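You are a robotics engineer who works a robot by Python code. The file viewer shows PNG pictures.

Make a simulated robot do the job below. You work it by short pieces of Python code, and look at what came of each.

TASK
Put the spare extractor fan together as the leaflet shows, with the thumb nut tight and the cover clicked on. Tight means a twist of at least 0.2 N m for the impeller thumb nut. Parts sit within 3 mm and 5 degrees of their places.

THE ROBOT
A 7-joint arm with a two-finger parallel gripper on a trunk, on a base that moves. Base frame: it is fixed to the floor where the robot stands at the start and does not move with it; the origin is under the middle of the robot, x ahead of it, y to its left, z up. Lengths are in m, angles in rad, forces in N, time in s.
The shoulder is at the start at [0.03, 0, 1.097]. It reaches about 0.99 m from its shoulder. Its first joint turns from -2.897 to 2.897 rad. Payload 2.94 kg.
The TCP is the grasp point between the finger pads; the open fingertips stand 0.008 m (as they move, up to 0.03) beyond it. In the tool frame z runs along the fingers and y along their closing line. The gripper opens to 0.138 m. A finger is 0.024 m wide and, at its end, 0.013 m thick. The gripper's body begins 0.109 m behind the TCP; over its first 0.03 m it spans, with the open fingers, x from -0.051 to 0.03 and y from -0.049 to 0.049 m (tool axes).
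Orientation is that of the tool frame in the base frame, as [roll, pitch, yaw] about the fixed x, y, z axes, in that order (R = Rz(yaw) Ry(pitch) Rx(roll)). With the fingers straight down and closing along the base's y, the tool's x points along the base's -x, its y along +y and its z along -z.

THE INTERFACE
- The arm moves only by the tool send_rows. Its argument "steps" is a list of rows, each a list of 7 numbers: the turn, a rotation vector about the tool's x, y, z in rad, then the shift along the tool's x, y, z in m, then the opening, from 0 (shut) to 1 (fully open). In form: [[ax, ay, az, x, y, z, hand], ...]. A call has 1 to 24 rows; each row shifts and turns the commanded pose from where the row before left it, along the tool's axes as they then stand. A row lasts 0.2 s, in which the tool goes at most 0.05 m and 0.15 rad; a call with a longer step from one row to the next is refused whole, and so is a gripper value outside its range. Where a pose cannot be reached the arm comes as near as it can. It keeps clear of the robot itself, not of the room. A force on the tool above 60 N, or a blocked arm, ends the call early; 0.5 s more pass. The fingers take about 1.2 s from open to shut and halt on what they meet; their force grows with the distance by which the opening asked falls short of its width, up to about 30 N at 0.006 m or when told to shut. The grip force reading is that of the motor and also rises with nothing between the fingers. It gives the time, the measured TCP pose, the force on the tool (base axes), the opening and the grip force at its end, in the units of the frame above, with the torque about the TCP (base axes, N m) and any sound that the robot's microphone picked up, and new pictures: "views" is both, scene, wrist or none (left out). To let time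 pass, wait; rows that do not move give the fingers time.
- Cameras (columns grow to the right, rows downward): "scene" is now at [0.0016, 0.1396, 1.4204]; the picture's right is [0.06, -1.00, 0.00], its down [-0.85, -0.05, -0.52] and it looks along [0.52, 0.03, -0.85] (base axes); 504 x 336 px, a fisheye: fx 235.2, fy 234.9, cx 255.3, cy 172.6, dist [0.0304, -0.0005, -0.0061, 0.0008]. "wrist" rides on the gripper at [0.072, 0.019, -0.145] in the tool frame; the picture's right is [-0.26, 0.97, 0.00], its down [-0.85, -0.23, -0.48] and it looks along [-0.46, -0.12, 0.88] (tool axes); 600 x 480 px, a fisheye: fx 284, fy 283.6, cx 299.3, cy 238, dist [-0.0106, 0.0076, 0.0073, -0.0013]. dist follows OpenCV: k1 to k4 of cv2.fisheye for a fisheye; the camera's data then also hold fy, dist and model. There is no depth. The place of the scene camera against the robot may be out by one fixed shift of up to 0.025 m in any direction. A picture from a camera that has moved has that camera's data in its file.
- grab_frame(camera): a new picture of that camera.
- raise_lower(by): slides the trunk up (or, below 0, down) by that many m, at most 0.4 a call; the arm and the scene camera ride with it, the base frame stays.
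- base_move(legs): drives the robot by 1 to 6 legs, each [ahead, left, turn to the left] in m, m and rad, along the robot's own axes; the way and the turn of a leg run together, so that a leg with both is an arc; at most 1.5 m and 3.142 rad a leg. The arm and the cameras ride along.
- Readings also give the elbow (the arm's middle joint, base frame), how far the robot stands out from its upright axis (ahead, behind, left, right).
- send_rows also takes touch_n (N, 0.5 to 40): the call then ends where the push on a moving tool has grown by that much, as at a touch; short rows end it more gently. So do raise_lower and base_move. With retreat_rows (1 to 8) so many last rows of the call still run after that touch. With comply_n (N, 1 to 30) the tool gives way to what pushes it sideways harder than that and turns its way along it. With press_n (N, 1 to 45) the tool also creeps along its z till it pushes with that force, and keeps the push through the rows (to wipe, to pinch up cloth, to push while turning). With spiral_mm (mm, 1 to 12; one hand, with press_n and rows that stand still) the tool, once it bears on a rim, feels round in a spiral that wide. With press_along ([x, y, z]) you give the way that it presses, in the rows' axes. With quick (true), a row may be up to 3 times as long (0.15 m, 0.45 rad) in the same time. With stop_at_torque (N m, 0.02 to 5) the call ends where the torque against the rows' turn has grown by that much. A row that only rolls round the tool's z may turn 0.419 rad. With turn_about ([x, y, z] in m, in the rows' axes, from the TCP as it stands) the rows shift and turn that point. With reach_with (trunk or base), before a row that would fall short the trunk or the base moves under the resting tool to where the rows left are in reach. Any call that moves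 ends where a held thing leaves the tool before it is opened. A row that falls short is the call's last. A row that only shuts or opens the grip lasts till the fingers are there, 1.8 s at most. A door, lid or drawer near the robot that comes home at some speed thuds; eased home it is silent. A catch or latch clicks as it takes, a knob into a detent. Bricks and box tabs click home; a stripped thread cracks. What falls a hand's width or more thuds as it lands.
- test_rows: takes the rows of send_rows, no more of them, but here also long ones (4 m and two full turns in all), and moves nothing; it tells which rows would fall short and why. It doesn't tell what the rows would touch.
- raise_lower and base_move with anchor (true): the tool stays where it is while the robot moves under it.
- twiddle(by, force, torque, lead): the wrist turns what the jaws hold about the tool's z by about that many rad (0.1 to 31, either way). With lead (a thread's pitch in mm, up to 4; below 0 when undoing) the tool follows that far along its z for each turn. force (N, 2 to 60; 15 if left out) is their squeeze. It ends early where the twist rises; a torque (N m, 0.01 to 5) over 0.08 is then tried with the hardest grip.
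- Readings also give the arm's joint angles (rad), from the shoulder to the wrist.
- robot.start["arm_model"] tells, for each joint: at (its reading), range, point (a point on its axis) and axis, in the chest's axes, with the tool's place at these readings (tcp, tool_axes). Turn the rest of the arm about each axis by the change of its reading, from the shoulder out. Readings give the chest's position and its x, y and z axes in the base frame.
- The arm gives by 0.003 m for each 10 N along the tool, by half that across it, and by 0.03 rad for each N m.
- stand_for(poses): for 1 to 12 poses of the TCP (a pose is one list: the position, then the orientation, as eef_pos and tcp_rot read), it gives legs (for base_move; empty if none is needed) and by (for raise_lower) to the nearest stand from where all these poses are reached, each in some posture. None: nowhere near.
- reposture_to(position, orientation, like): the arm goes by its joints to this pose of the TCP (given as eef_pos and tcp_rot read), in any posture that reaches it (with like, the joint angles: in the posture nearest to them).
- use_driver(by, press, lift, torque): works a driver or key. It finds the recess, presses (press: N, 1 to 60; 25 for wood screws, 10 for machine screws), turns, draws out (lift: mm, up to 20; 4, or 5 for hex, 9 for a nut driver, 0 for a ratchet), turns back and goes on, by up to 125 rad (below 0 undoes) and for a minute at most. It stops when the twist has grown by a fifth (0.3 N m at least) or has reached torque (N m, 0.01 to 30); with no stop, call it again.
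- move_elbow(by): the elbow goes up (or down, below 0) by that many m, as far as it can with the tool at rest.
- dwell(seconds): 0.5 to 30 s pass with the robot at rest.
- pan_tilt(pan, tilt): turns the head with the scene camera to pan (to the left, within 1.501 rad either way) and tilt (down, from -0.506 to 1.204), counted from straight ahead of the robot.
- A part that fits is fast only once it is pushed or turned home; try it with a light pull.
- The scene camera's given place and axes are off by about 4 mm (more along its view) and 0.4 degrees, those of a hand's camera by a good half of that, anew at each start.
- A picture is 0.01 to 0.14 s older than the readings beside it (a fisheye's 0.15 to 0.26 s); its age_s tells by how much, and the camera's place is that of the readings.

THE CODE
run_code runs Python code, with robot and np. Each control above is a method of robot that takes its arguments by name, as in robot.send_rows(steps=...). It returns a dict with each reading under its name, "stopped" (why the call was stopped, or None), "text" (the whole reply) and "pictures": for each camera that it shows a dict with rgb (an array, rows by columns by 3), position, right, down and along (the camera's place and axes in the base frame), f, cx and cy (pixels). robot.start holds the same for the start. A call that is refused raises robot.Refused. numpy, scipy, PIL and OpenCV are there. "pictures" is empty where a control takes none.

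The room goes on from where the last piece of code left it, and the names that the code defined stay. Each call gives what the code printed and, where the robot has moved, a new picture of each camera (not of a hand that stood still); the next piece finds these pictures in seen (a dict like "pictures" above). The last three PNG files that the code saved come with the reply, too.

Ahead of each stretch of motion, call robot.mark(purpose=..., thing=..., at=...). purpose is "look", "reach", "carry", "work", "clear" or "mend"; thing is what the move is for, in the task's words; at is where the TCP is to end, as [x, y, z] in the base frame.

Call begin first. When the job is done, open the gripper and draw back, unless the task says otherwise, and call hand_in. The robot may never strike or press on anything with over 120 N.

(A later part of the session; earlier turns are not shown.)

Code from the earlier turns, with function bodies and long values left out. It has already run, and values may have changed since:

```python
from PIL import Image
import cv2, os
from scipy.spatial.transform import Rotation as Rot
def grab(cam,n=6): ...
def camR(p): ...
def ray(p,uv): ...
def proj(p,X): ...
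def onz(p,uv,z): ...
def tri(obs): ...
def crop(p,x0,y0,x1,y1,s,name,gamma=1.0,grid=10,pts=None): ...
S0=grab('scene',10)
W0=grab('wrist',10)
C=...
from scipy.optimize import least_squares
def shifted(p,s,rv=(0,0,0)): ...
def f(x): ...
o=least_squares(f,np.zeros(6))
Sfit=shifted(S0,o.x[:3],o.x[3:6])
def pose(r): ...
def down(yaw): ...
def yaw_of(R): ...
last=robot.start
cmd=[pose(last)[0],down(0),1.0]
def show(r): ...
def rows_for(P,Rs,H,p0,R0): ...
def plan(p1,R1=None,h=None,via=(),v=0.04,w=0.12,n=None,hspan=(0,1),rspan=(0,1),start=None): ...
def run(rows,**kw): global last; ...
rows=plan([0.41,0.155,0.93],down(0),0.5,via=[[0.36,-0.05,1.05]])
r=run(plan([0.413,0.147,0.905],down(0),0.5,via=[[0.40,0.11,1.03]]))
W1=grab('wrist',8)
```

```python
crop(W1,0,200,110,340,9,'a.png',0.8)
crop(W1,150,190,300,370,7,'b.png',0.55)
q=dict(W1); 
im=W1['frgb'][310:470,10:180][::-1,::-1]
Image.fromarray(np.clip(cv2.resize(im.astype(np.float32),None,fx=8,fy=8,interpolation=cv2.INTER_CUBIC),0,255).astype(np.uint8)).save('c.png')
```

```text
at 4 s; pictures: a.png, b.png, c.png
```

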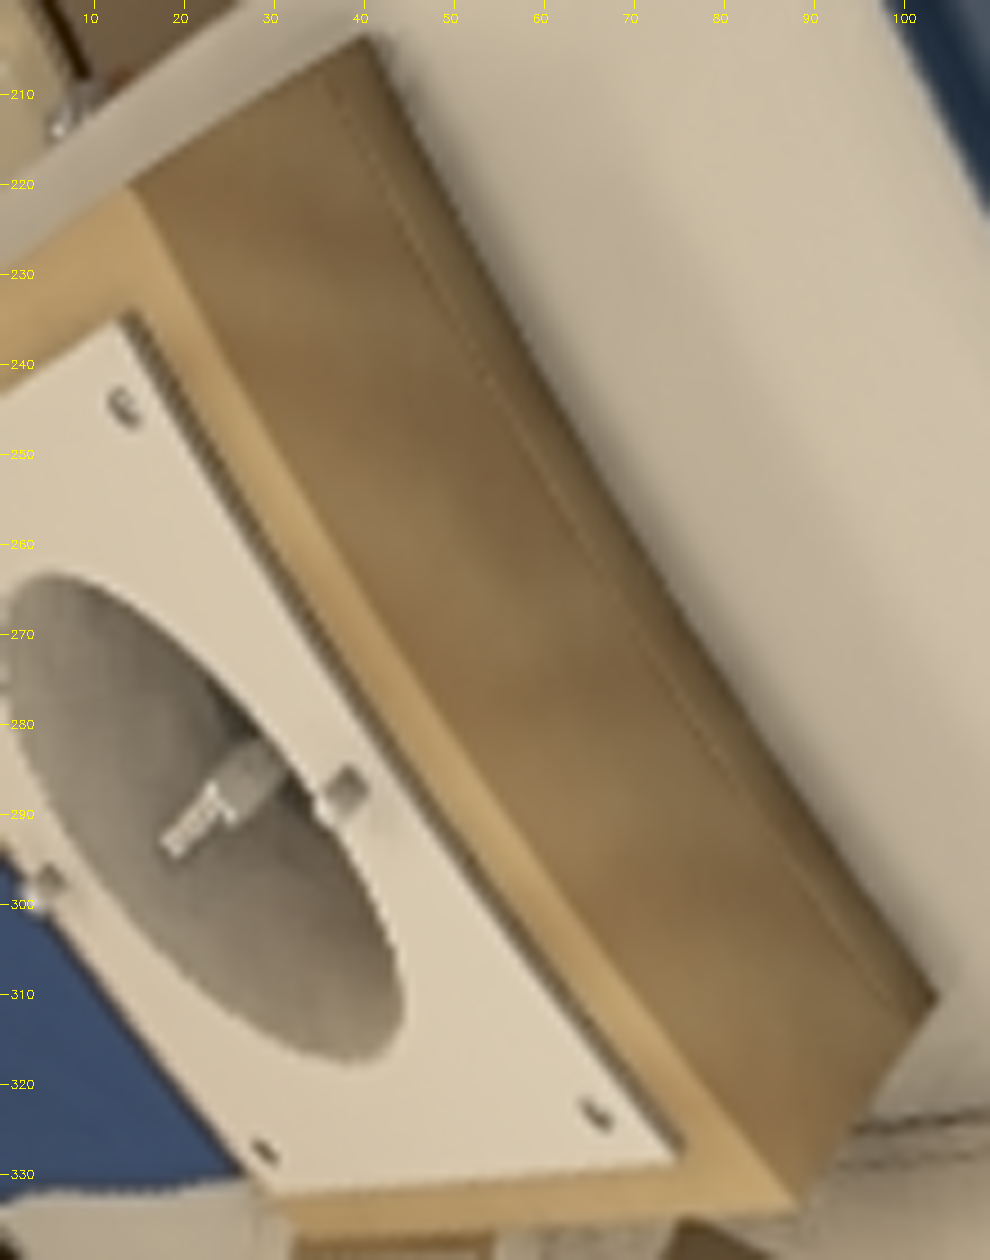

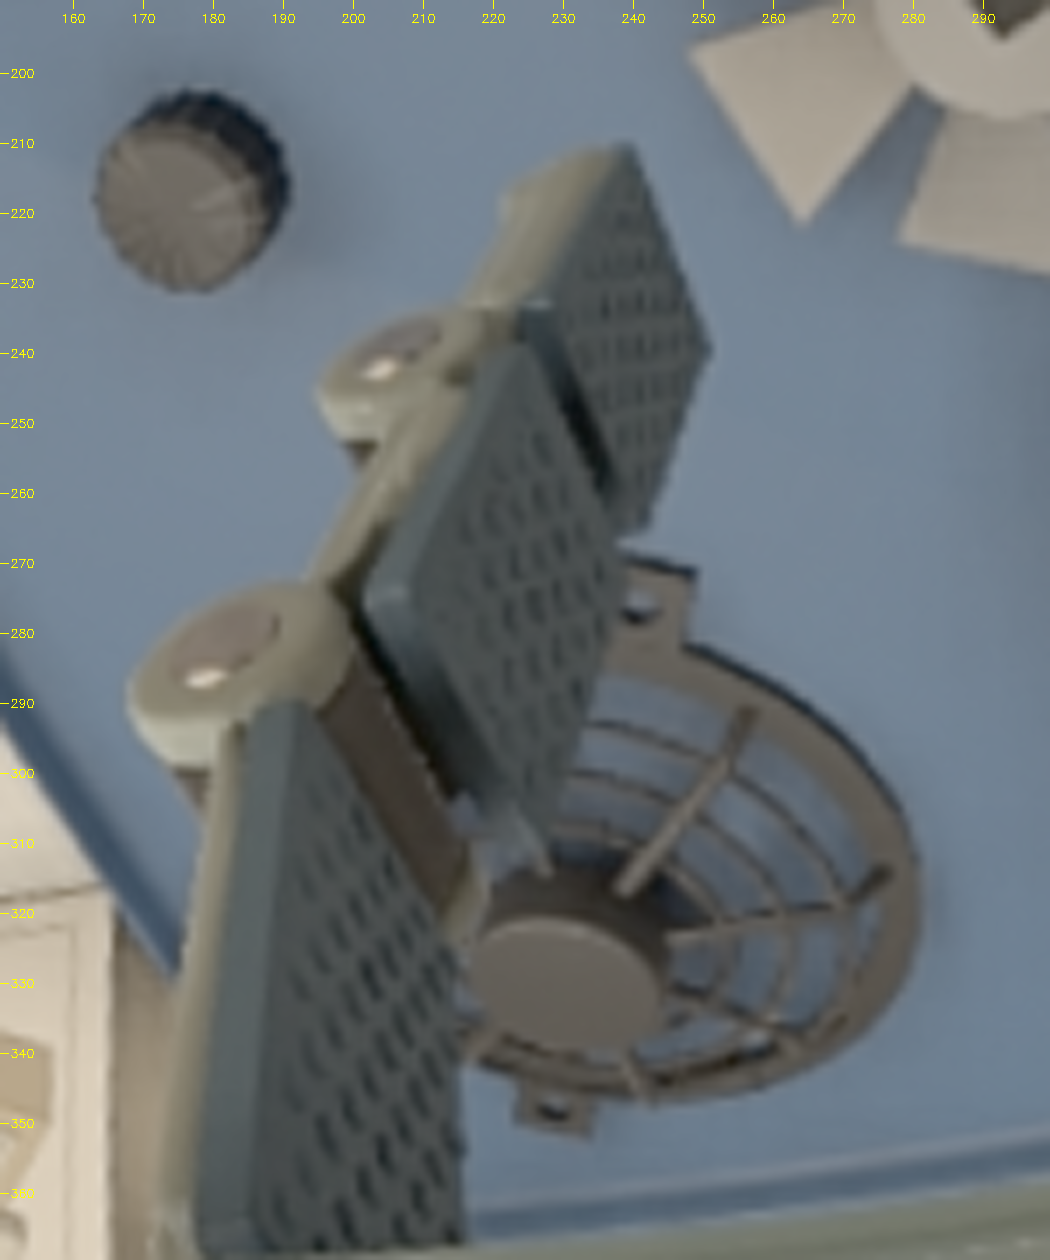

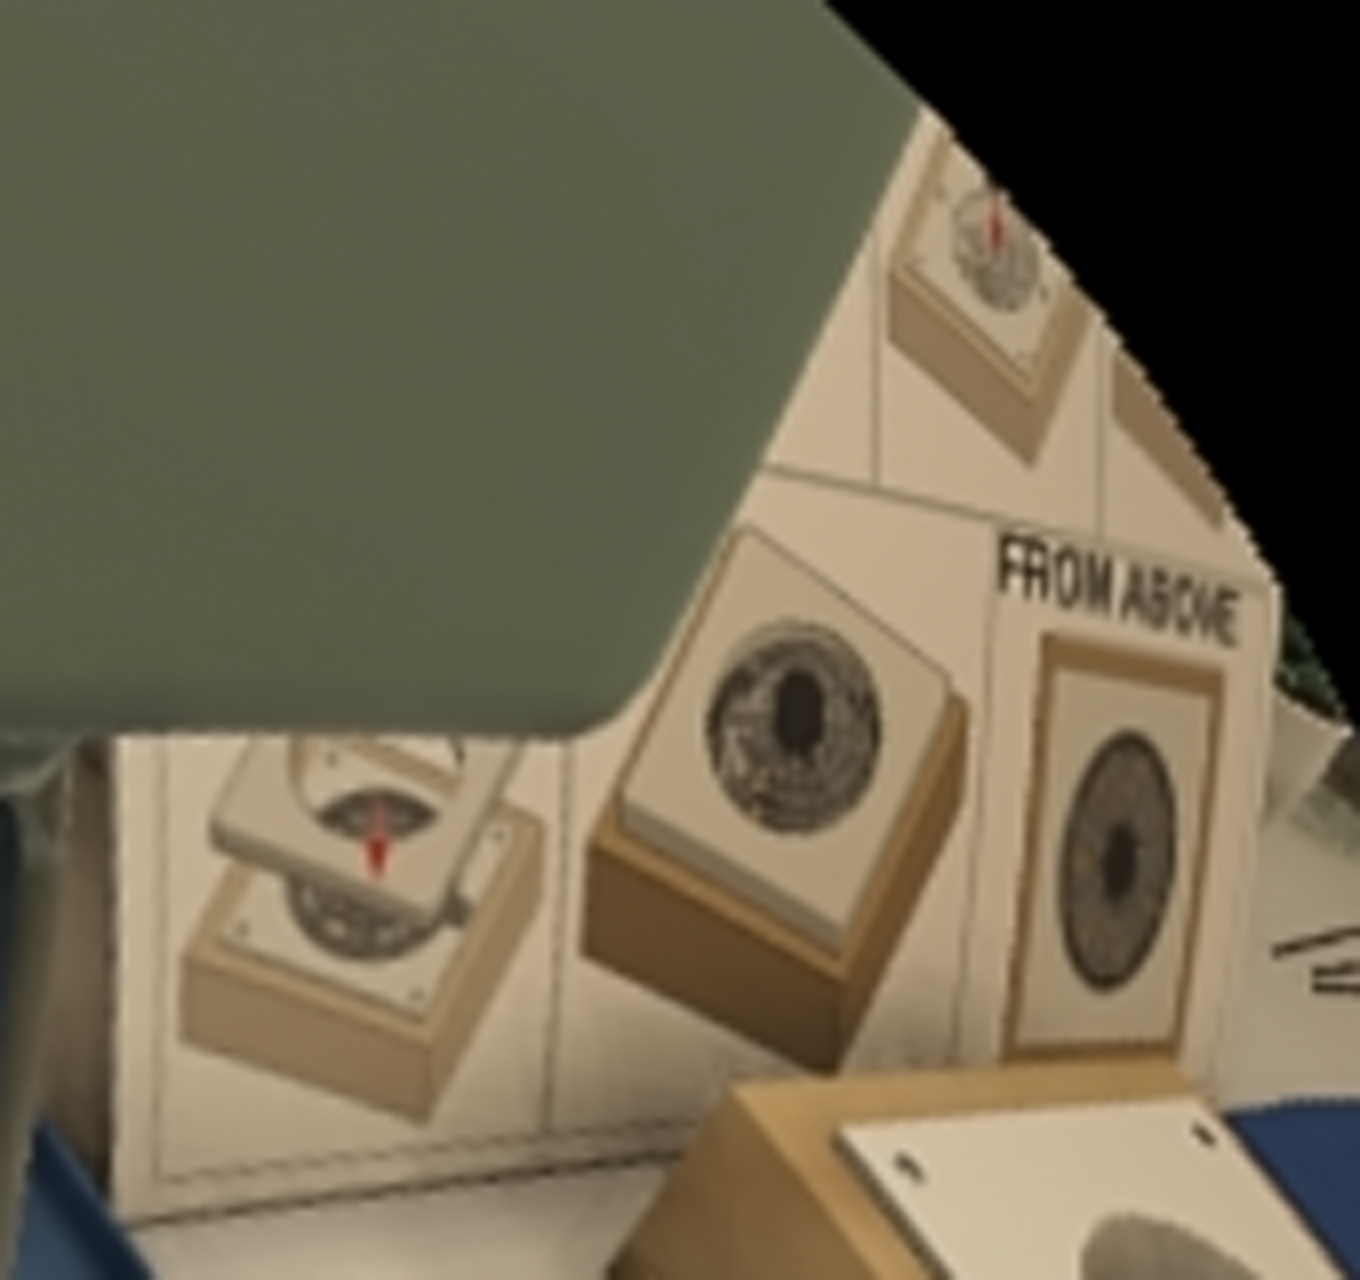

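```python
crop(W1,295,190,475,360,7,'a.png',0.8)
crop(W1,270,158,320,212,22,'b.png',0.8,grid=5)
crop(W1,85,75,475,205,4,'c.png',0.7,grid=20)
```

```text
at 4 s; pictures: a.png, b.png, c.png
```

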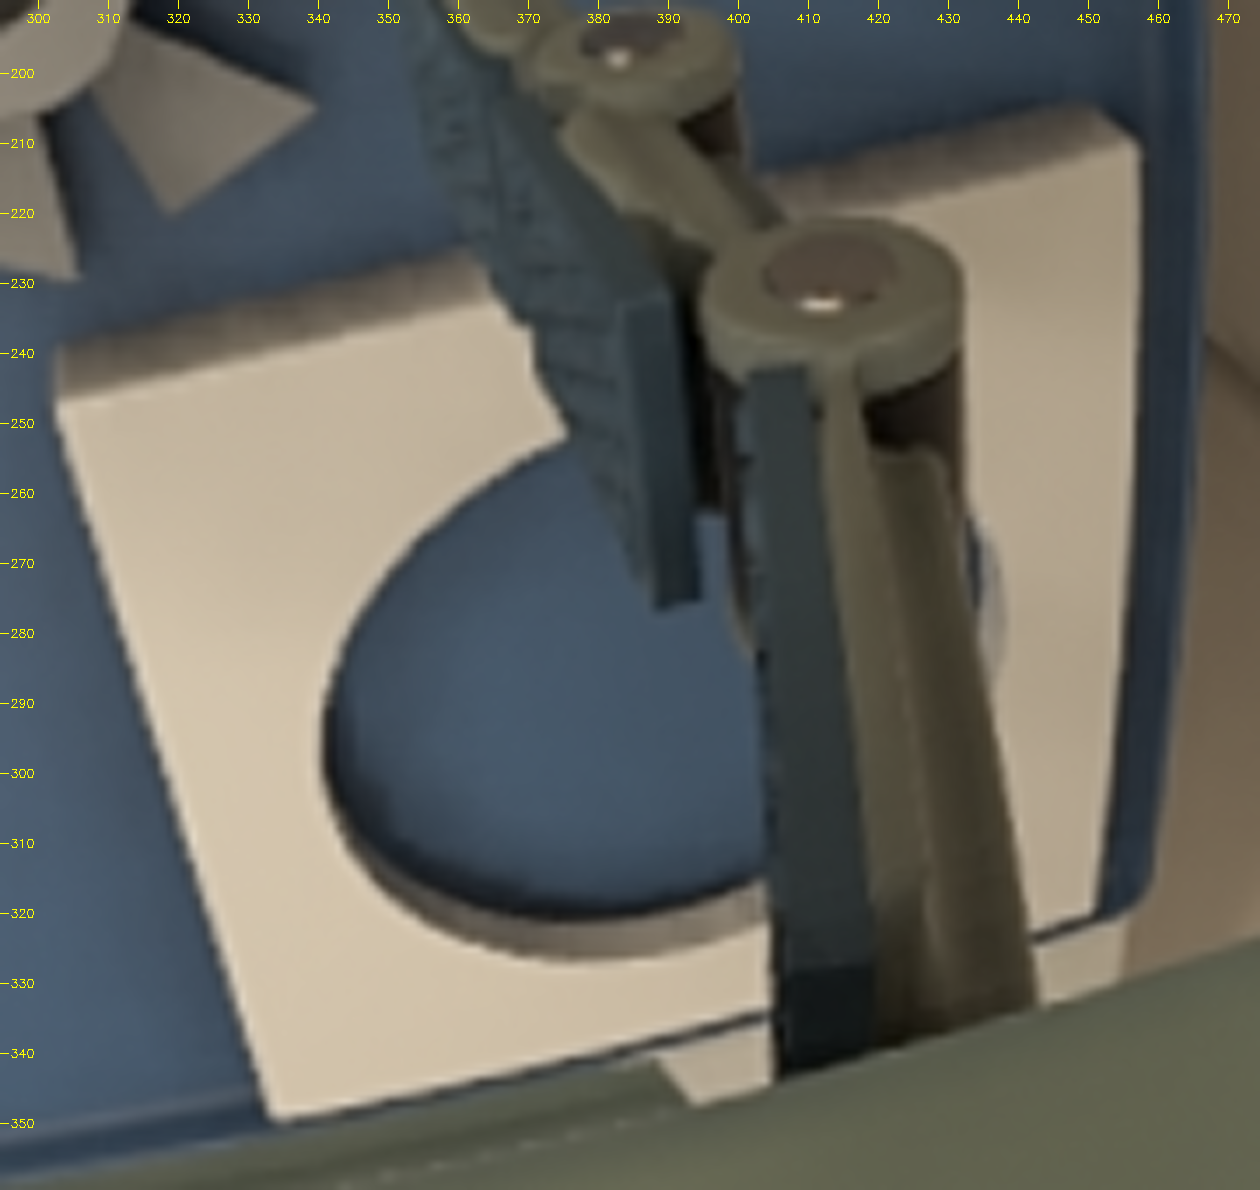

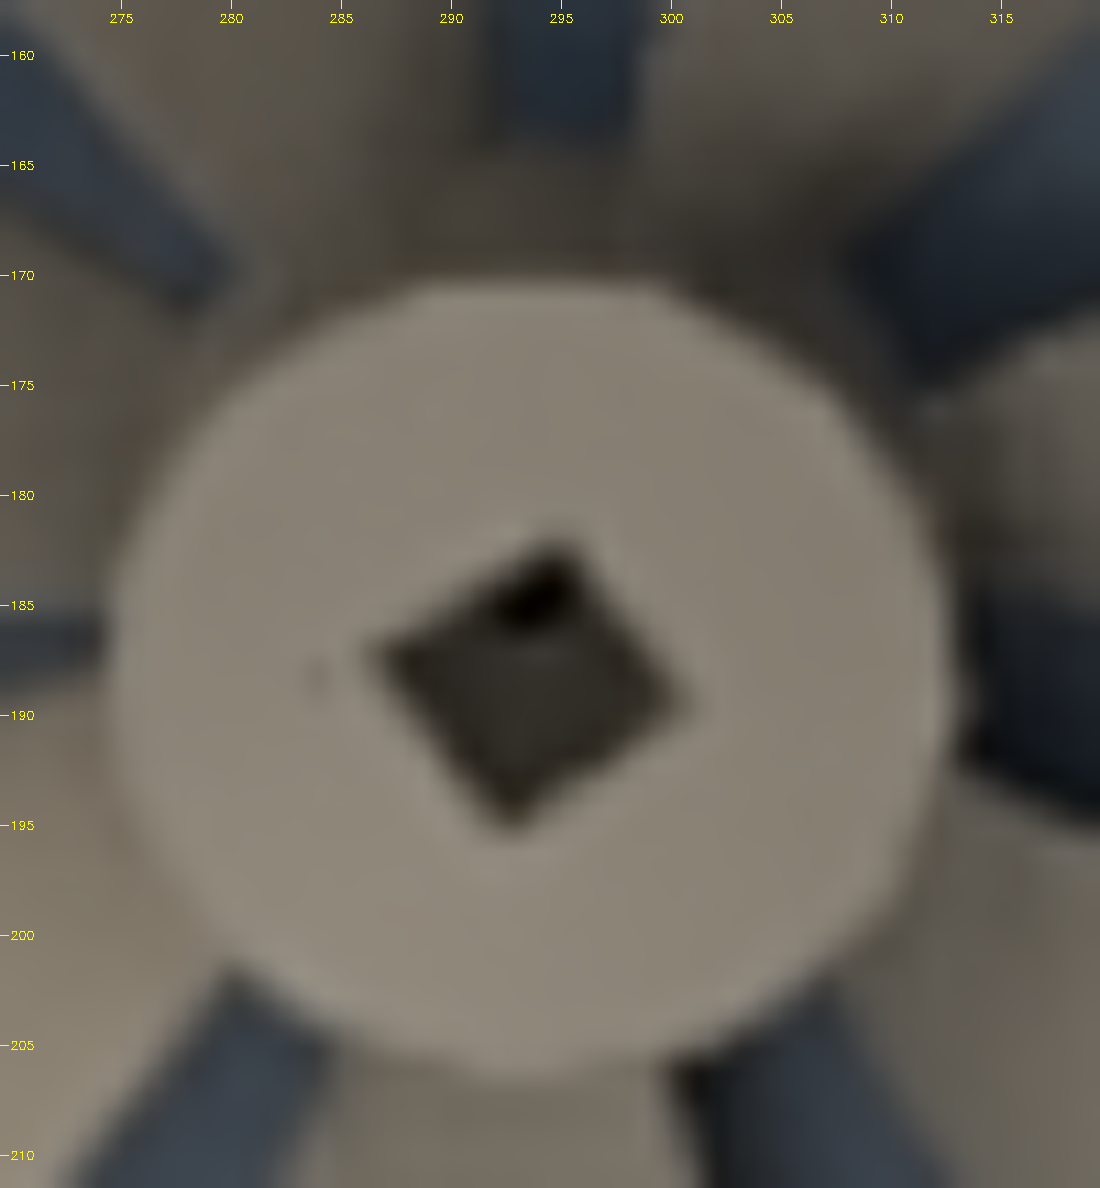

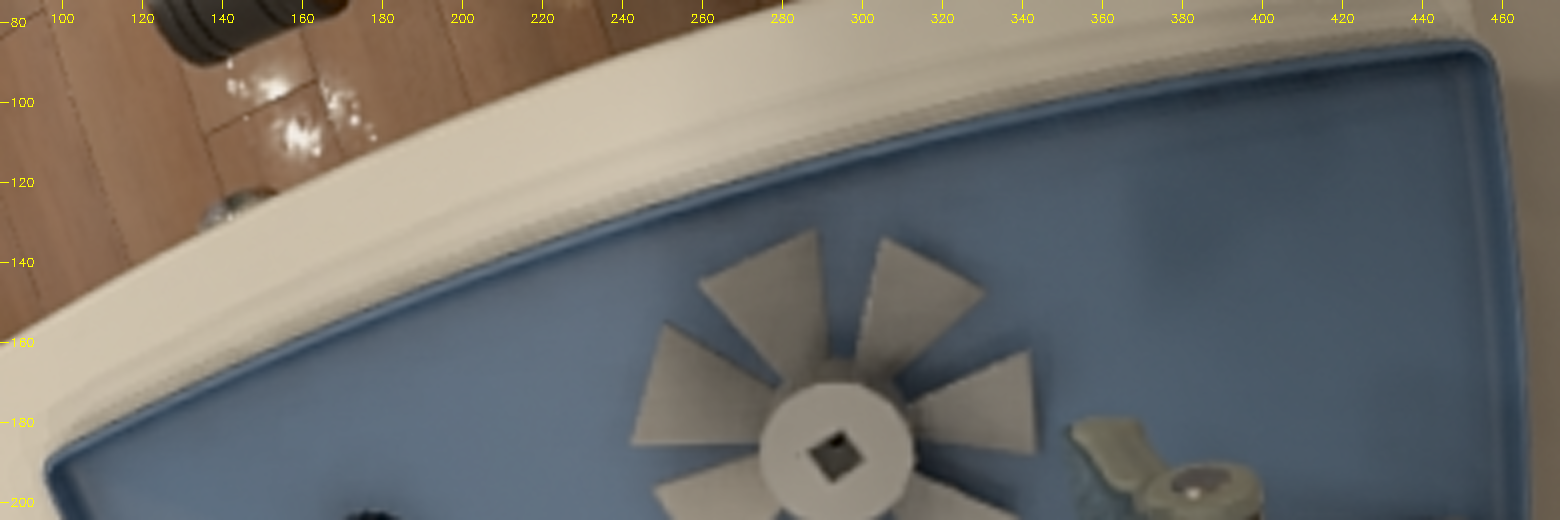

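```python
W0['tcp']=pose(robot.start); W1['tcp']=pose(last)
V={'S0':S0,'W0':W0,'W1':W1}
OBS={}
def add(k,v,uv,s=0.5): OBS.setdefault(k,{})[v]=(np.array(uv,float),s)
for k,(a,b) in C.items():
    if k.startswith(('mat','pin','tip')): continue
    add(k,'S0',a,0.6); add(k,'W0',b,0.5)
for k,uv in dict(s_nl=(13.3,245),s_fl=(65.8,323.3),s_fr=(29,327.5),pl_nl=(13,235),pl_fl=(74.5,328.6),pl_fr=(30,332.3),wood_nl=(14,220.3),wood_nl_bot=(40.5,203.5),imp=(293.5,188.6),cov_nl=(457.4,210.3),cov_fl=(451,320),cov_nr=(302.3,246.8),cov_fr=(333,349.8),tip=(18.3,294.2),wood_fl=(88,334),nut=(175.3,219),cov_nl_b=(450.7,204.3)).items(): add(k,'W1',uv)
add('tip','W0',(313.4,271.3),0.7); add('tip','S0',(386.3,154.5),1)
add('cov_nr','S0',(262.3,142.5),0.6); add('cov_fr','S0',(263.7,109),0.6); add('wood_fl','W0',(375.5,296.3)); add('nut','S0',(296.8,160.3),0.6); add('cov_nl_b','W0',(562,209),0.7)
b1=[(259,145.3),(288.7,131.7),(305.2,133.8),(331,147.3),(341.8,161.8),(343.7,188),(340,205),(319,220.5),(305.7,229.7),(277.7,224),(264.2,221.8),(247.7,196.7),(242.3,185.7),(250.7,154.7)]
b0=[(514,178.5),(521.3,173.3),(529,175.8),(532.3,183),(536.5,189.3),(531.3,200.7),(530.8,208.3),(520,215),(517.8,219.5),(506.3,216),(505.8,215),(500,201.5),(503.2,196.5),(506.7,182.3)]
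for i,(a,b) in enumerate(zip(b0,b1)): add('b%d'%i,'W0',a,0.6); add('b%d'%i,'W1',b)
def corr(name,x,p=None):
    p=V[name] if p is None else p
    if name[0]=='S': return shifted(p,x[6:9],x[9:12])
    R=p['tcp'][1]
    return shifted(p,R.apply(x[:3]),R.apply(x[3:6]))
LEVEL=[['pl_nl','pl_nr','pl_fl','pl_fr'],['s_nl','s_nr','s_fl','s_fr'],['cov_nl','cov_fl','cov_nr','cov_fr'],['wood_nl_bot','wood_nr_bot'],['wood_nl','wood_nr','wood_fl'],['b%d'%i for i in range(0,14,2)],['b%d'%i for i in range(1,14,2)]]
EXTRA=[]
def BA(verbose=True):
    global XC,PT,VC
    keys=[k for k in OBS if len(OBS[k])>1]; wn=[n for n in V if n[0]=='W']
    X0=[tri([(Sfit if v=='S0' else V[v],o[0]) for v,o in OBS[k].items()])[0] for k in keys]
    n0=12+6*len(wn)
    def unpack(x):
        cams={n:corr(n,x) for n in V}
        for i,n in enumerate(wn): cams[n]=shifted(cams[n],x[12+6*i:15+6*i],x[15+6*i:18+6*i])
        return cams,{k:x[n0+3*i:n0+3*i+3] for i,k in enumerate(keys)}
    byv={n:[k for k in keys if n in OBS[k]] for n in V}
    def res(x):
        cams,P=unpack(x); r=[]
        for n,ks in byv.items():
            if not ks: continue
            e=(proj(cams[n],[P[k] for k in ks])-np.array([OBS[k][n][0] for k in ks]))/np.array([OBS[k][n][1] for k in ks])[:,None]
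            r+=list(e.ravel())
        for g in LEVEL:
            z=np.array([P[k][2] for k in g if k in P]); r+=list((z-z.mean())/0.0004)
        for e in EXTRA: r+=list(e(x,P,cams))
        r+=list(x[:3]/0.002)+list(x[3:6]/0.004)+list(x[6:9]/0.013)+list(x[9:12]/0.007)
        for i in range(len(wn)): r+=list(x[12+6*i:15+6*i]/0.0004)+list(x[15+6*i:18+6*i]/0.0012)
        return np.array(r)
    o=least_squares(res,np.r_[np.zeros(n0),np.ravel(X0)],loss='soft_l1',x_scale=0.001)
    XC=o.x[:12]; VC,PT=unpack(o.x)
    if verbose:
        print('cost',o.cost,'wrist',XC[:6].round(4),'scene',XC[6:].round(4))
        for k in keys: print(k,PT[k].round(4),{v:np.round(proj(VC[v],PT[k])[0]-ob[0],1).tolist() for v,ob in OBS[k].items()})
BA()
```

```text
cost 10.962839311495802 wrist [-0.0001  0.0002 -0.0002 -0.0032 -0.0004  0.0011] scene [-0.0027 -0.0076 -0.0093  0.0027  0.0023 -0.0094]
pl_nl [ 0.3449 -0.1908  0.8532] {'S0': [-0.1, -0.1], 'W0': [0.1, 0.3], 'W1': [-0.3, -0.2]}
pl_nr [ 0.3442 -0.3409  0.8534] {'S0': [-0.1, -0.2], 'W0': [-0.0, -0.1]}
pl_fl [ 0.4948 -0.1915  0.8534] {'S0': [0.2, 0.0], 'W0': [-0.1, -0.1], 'W1': [0.2, -0.0]}
pl_fr [ 0.4941 -0.3415  0.8534] {'S0': [-0.2, 0.2], 'W0': [-0.1, -0.0], 'W1': [0.1, -0.0]}
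s_nl [ 0.356  -0.2026  0.8534] {'S0': [0.1, 0.1], 'W0': [0.0, 0.2], 'W1': [0.0, -0.2]}
s_nr [ 0.3555 -0.3304  0.8534] {'S0': [0.0, 0.1], 'W0': [0.0, 0.0]}
s_fl [ 0.4838 -0.2031  0.8534] {'S0': [0.2, 0.1], 'W0': [0.1, 0.1], 'W1': [0.0, -0.1]}
s_fr [ 0.4838 -0.3306  0.8534] {'S0': [-0.1, 0.1], 'W0': [0.0, 0.1], 'W1': [-0.1, -0.0]}
imp [0.4102 0.1439 0.8237] {'S0': [0.0, 0.2], 'W0': [0.0, -0.1], 'W1': [-0.0, 0.1]}
cov_nl [0.4698 0.2919 0.8197] {'S0': [0.2, -0.8], 'W0': [0.3, -0.2], 'W1': [-0.0, 0.0]}
cov_fl [0.6246 0.2914 0.8198] {'S0': [0.4, -0.3], 'W0': [-0.4, 0.5], 'W1': [0.2, -0.5]}
wood_nl_bot [ 0.3307 -0.1765  0.7993] {'S0': [-0.1, -0.0], 'W0': [-0.0, 0.2], 'W1': [-0.0, -0.1]}
wood_nr_bot [ 0.33   -0.3563  0.7993] {'S0': [-0.1, -0.2], 'W0': [-0.0, -0.1]}
wood_nl [ 0.3309 -0.1767  0.8492] {'S0': [0.1, 0.0], 'W0': [0.0, 0.1], 'W1': [0.0, -0.1]}
wood_nr [ 0.3296 -0.355   0.8491] {'S0': [0.3, 0.1], 'W0': [0.1, 0.0]}
cov_nr [0.4682 0.1358 0.8198] {'W1': [-0.1, 0.1], 'S0': [-0.7, 0.3]}
cov_fr [0.624  0.134  0.8198] {'W1': [-0.0, 0.1], 'S0': [-0.3, 0.3]}
tip [ 0.4195 -0.2662  0.859 ] {'W1': [0.0, 0.1], 'W0': [-0.0, -0.3], 'S0': [0.0, -0.2]}
wood_fl [ 0.5095 -0.1771  0.8492] {'W1': [0.0, -0.4], 'W0': [0.1, 0.5]}
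nut [0.4095 0.0247 0.8137] {'W1': [-0.0, 0.0], 'S0': [-0.1, 0.1]}
cov_nl_b [0.468  0.2905 0.8078] {'W1': [0.0, -0.0], 'W0': [-0.0, 0.2]}
b0 [0.3686 0.1255 0.812 ] {'W0': [0.2, 0.2], 'W1': [-0.0, -0.0]}
b1 [0.3655 0.1519 0.8033] {'W0': [0.1, 0.1], 'W1': [-0.0, -0.0]}
b2 [0.3699 0.1651 0.812 ] {'W0': [-0.1, 0.2], 'W1': [0.0, -0.1]}
b3 [0.3883 0.1835 0.8034] {'W0': [-0.3, -0.9], 'W1': [0.1, 0.1]}
b4 [0.401  0.189  0.8121] {'W0': [-0.3, -0.1], 'W1': [0.1, -0.0]}
b5 [0.4279 0.186  0.8033] {'W0': [0.1, -0.3], 'W1': [-0.0, 0.1]}
b6 [0.4397 0.1788 0.812 ] {'W0': [0.2, -0.1], 'W1': [-0.0, 0.1]}
b7 [0.4537 0.1564 0.8033] {'W0': [0.1, -0.0], 'W1': [-0.0, 0.0]}
b8 [0.4557 0.1427 0.812 ] {'W0': [-0.1, -0.3], 'W1': [0.0, 0.1]}
b9 [0.4468 0.1175 0.8034] {'W0': [-0.1, -0.1], 'W1': [0.0, 0.0]}
b10 [0.4375 0.1079 0.8121] {'W0': [-0.3, -0.4], 'W1': [0.1, 0.1]}
b11 [0.4124 0.0989 0.8033] {'W0': [0.1, 0.1], 'W1': [-0.0, -0.0]}
b12 [0.3987 0.1001 0.812 ] {'W0': [0.3, -0.1], 'W1': [-0.1, 0.0]}
b13 [0.3758 0.1143 0.8033] {'W0': [0.2, -0.5], 'W1': [-0.0, 0.1]}
at 4 s; pictures: none, as the robot has not moved
```

```python
c1=VC['W1']
sq=onz(c1,[(286.1,187.1),(295.0,181.9),(301.0,189.6),(292.6,195.7)],0.8237); print(sq.round(4),sq.mean(0))
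for i in range(4):
    d=sq[(i+1)%4]-sq[i]; print(np.linalg.norm(d).round(4),(np.degrees(np.arctan2(d[1],d[0]))+45)%90-45)
print('hub',onz(c1,[(274.3,188),(313.1,188),(293.5,169.8),(293.3,206.5)],0.8237).round(4))
B=np.array([PT['b%d'%i] for i in range(14)]); print('blade centre',B.mean(0),np.linalg.norm(B[:,:2]-B[:,:2].mean(0),axis=1).round(4))
def intool(c,tcp):
    q=dict(c); p,R=tcp
    q['position']=R.inv().apply(c['position']-p)
    for k in('right','down','along'): q[k]=R.inv().apply(c[k])
    return q
ct=intool(corr('W1',XC),W1['tcp']); print(ct['position'])
def onplane(c,uv,ax,val):
    d=ray(c,uv); t=(val-c['position'][ax])/d[:,ax]; return c['position']+d*t[:,None]
print(onplane(ct,[(239.6,209.8),(251.4,239.5)],1,-0.03415))
print(onplane(ct,[(239.6,209.8)],0,0.012),onplane(ct,[(251.4,239.5)],0,-0.012))
print(onplane(ct,[(351,182)],1,0.03415),onplane(ct,[(351,182)],0,0.012))
crop(W1,215,200,265,275,14,'a.png',0.55,grid=5)
crop(W1,340,170,390,245,14,'b.png',0.55,grid=5)
crop(W1,8,275,44,302,32,'c.png',1.0,grid=5)
```

```text
[[0.4072 0.1384 0.8237]
 [0.4048 0.1467 0.8237]
 [0.4126 0.1497 0.8237]
 [0.416  0.1415 0.8237]] [0.41017743 0.14409734 0.8237    ]
0.0087 15.943333436887883
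0.0084 20.881537578803233
0.0089 22.2233453659625
0.0093 19.419252745553564
hub [[0.4053 0.1288 0.8237]
 [0.4139 0.1598 0.8237]
 [0.3945 0.1484 0.8237]
 [0.4256 0.1394 0.8237]]
blade centre [0.41010537 0.14410856 0.80768136] [0.0455 0.0453 0.0454 0.045  0.0458 0.0455 0.0456 0.0453 0.0456 0.0453
 0.0454 0.0453 0.0455 0.0455]
[ 0.07026041  0.01952821 -0.14603443]
[[ 0.01502367 -0.03415     0.01651751]
 [-0.00726129 -0.03415     0.01691655]]
[[ 0.012      -0.03708835  0.02541563]] [[-0.012      -0.03743122  0.02687735]]
[[ 0.02290448  0.03415    -0.00827391]] [[0.012      0.03751691 0.02344771]]
at 4 s; pictures: a.png, b.png, c.png
```

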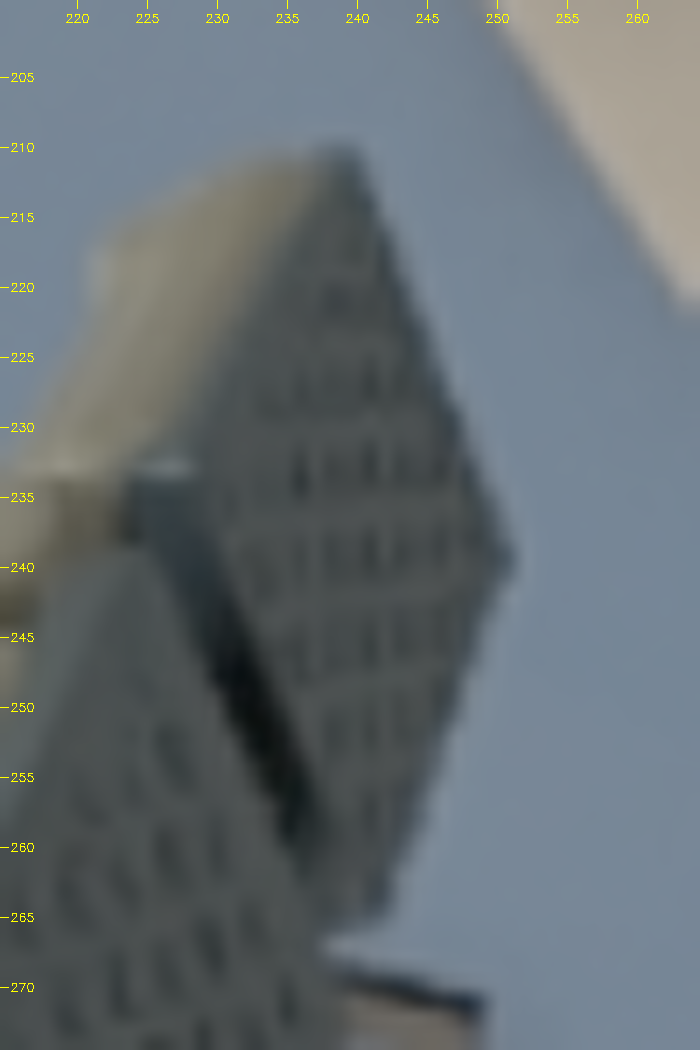

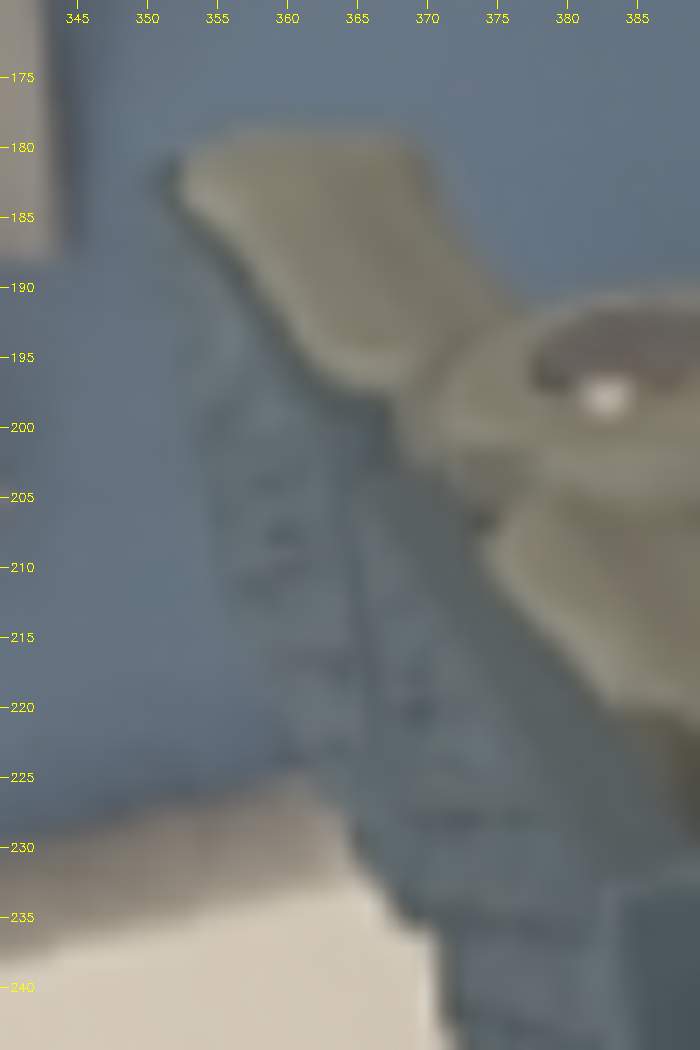

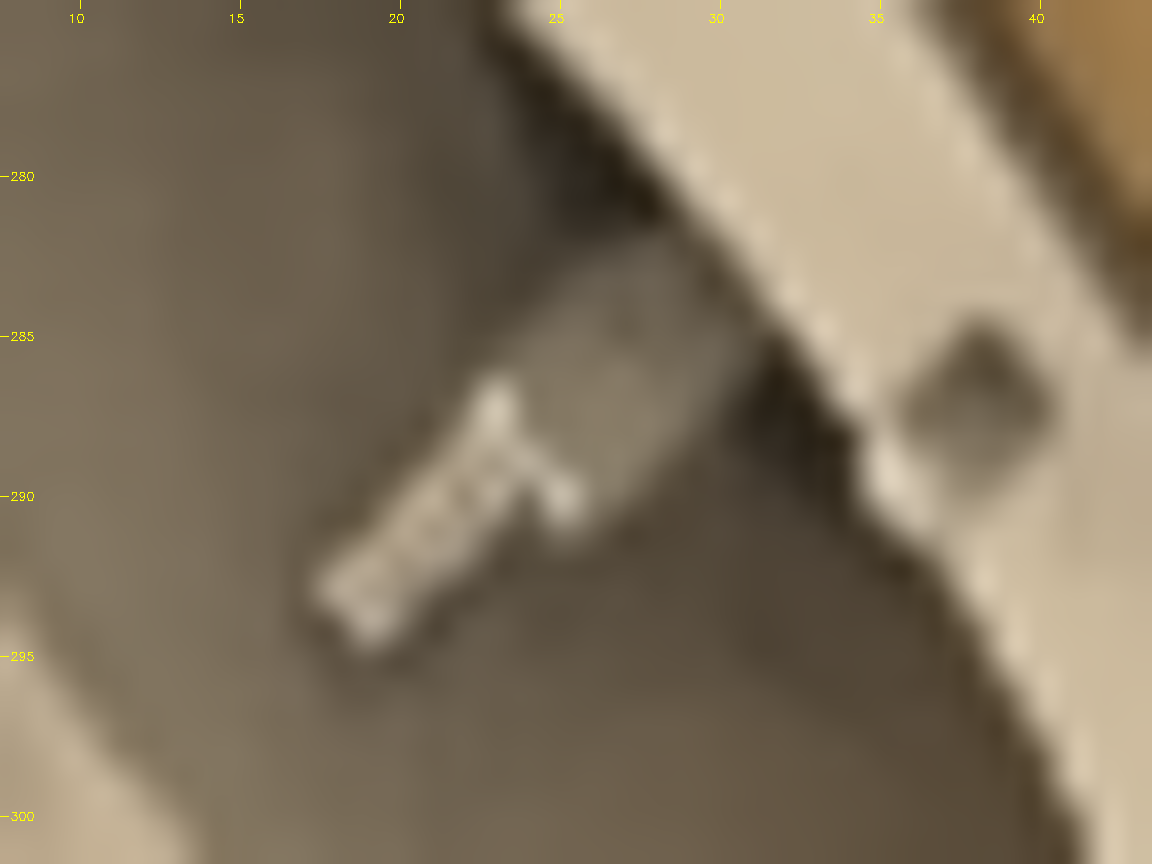

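```python
print(onplane(ct,[(228.5,233)],0,0.012),onplane(ct,[(363,198.5)],0,0.012))
robot.mark(purpose='reach',thing='impeller',at=[0.4102,0.144,0.8435])
r=run(plan([0.4102,0.1441,0.8440],down(0),0.048/0.138,via=[[0.4102,0.1441,0.87]],v=0.016))
W2=grab('wrist',6); W2['tcp']=pose(last)
crop(W2,210,130,390,300,7,'a.png',0.7)
```

```text
[[ 0.012      -0.03712775 -0.00809506]] [[ 0.012      0.0387597 -0.0072032]]
t 5.6 pos [0.4136 0.1425 0.8467] yaw -0.1 z [-0.    -0.005 -1.   ] F [0.0, 0.5, 0.3] M [0.0, -0.03, 0.0] w 0.0479 gf 0.0 stop None
at 6 s; pictures: scene, wrist, a.png
```

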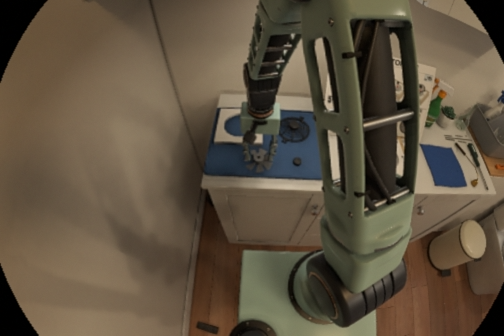

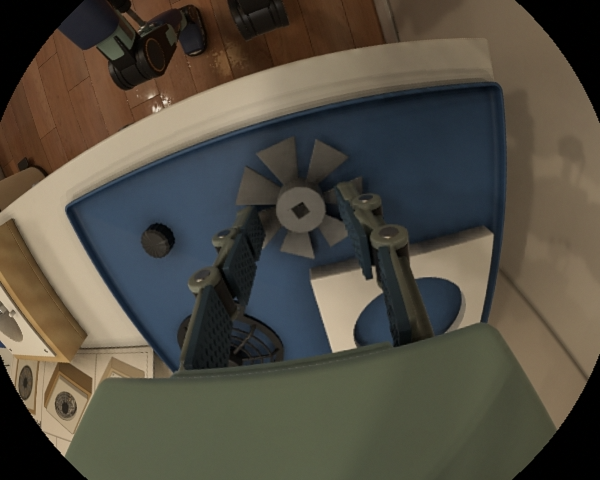

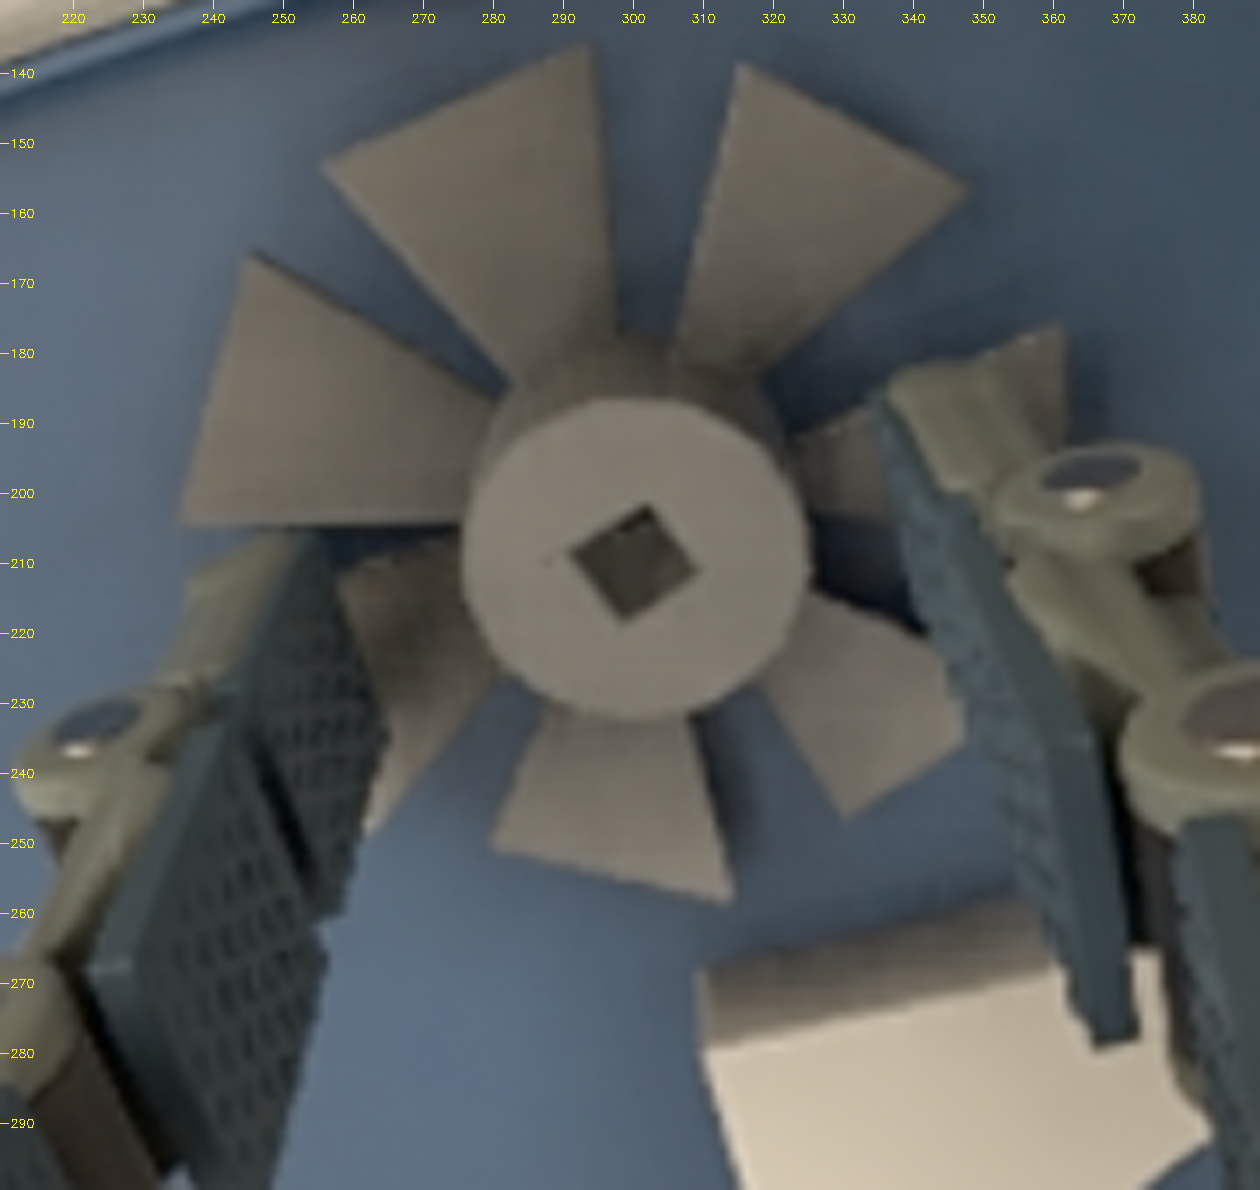

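```python
g=robot.grab_frame(camera='wrist'); print(g.keys()); print(g.get('text'))
for n,Wn in (('W0',W0),('W1',W1),('W2',W2)):
    c=intool(Wn,Wn['tcp']); print(n,c['position'].round(4),c['right'].round(4),c['down'].round(4),c['along'].round(4))
crop(W2,130,210,190,270,14,'a.png',0.6,grid=5)
crop(W2,0,200,110,380,7,'b.png',0.8)
crop(W2,300,220,510,360,6,'c.png',0.8)
```

```text
dict_keys(['stopped', 'text', 'taken', 'pictures'])
taken
W0 [ 0.0721  0.02   -0.1447] [-2.631e-01  9.648e-01  4.000e-04] [-0.8492 -0.2313 -0.4747] [-0.4578 -0.1253  0.8801]
W1 [ 0.0703  0.0194 -0.1459] [-0.2628  0.9649  0.0014] [-0.8493 -0.2307 -0.4749] [-0.4579 -0.126   0.88  ]
W2 [ 0.0728  0.0184 -0.1455] [-0.2603  0.9655 -0.0017] [-0.8502 -0.2299 -0.4736] [-0.4577 -0.1218  0.8807]
at 6 s; pictures: a.png, b.png, c.png
```

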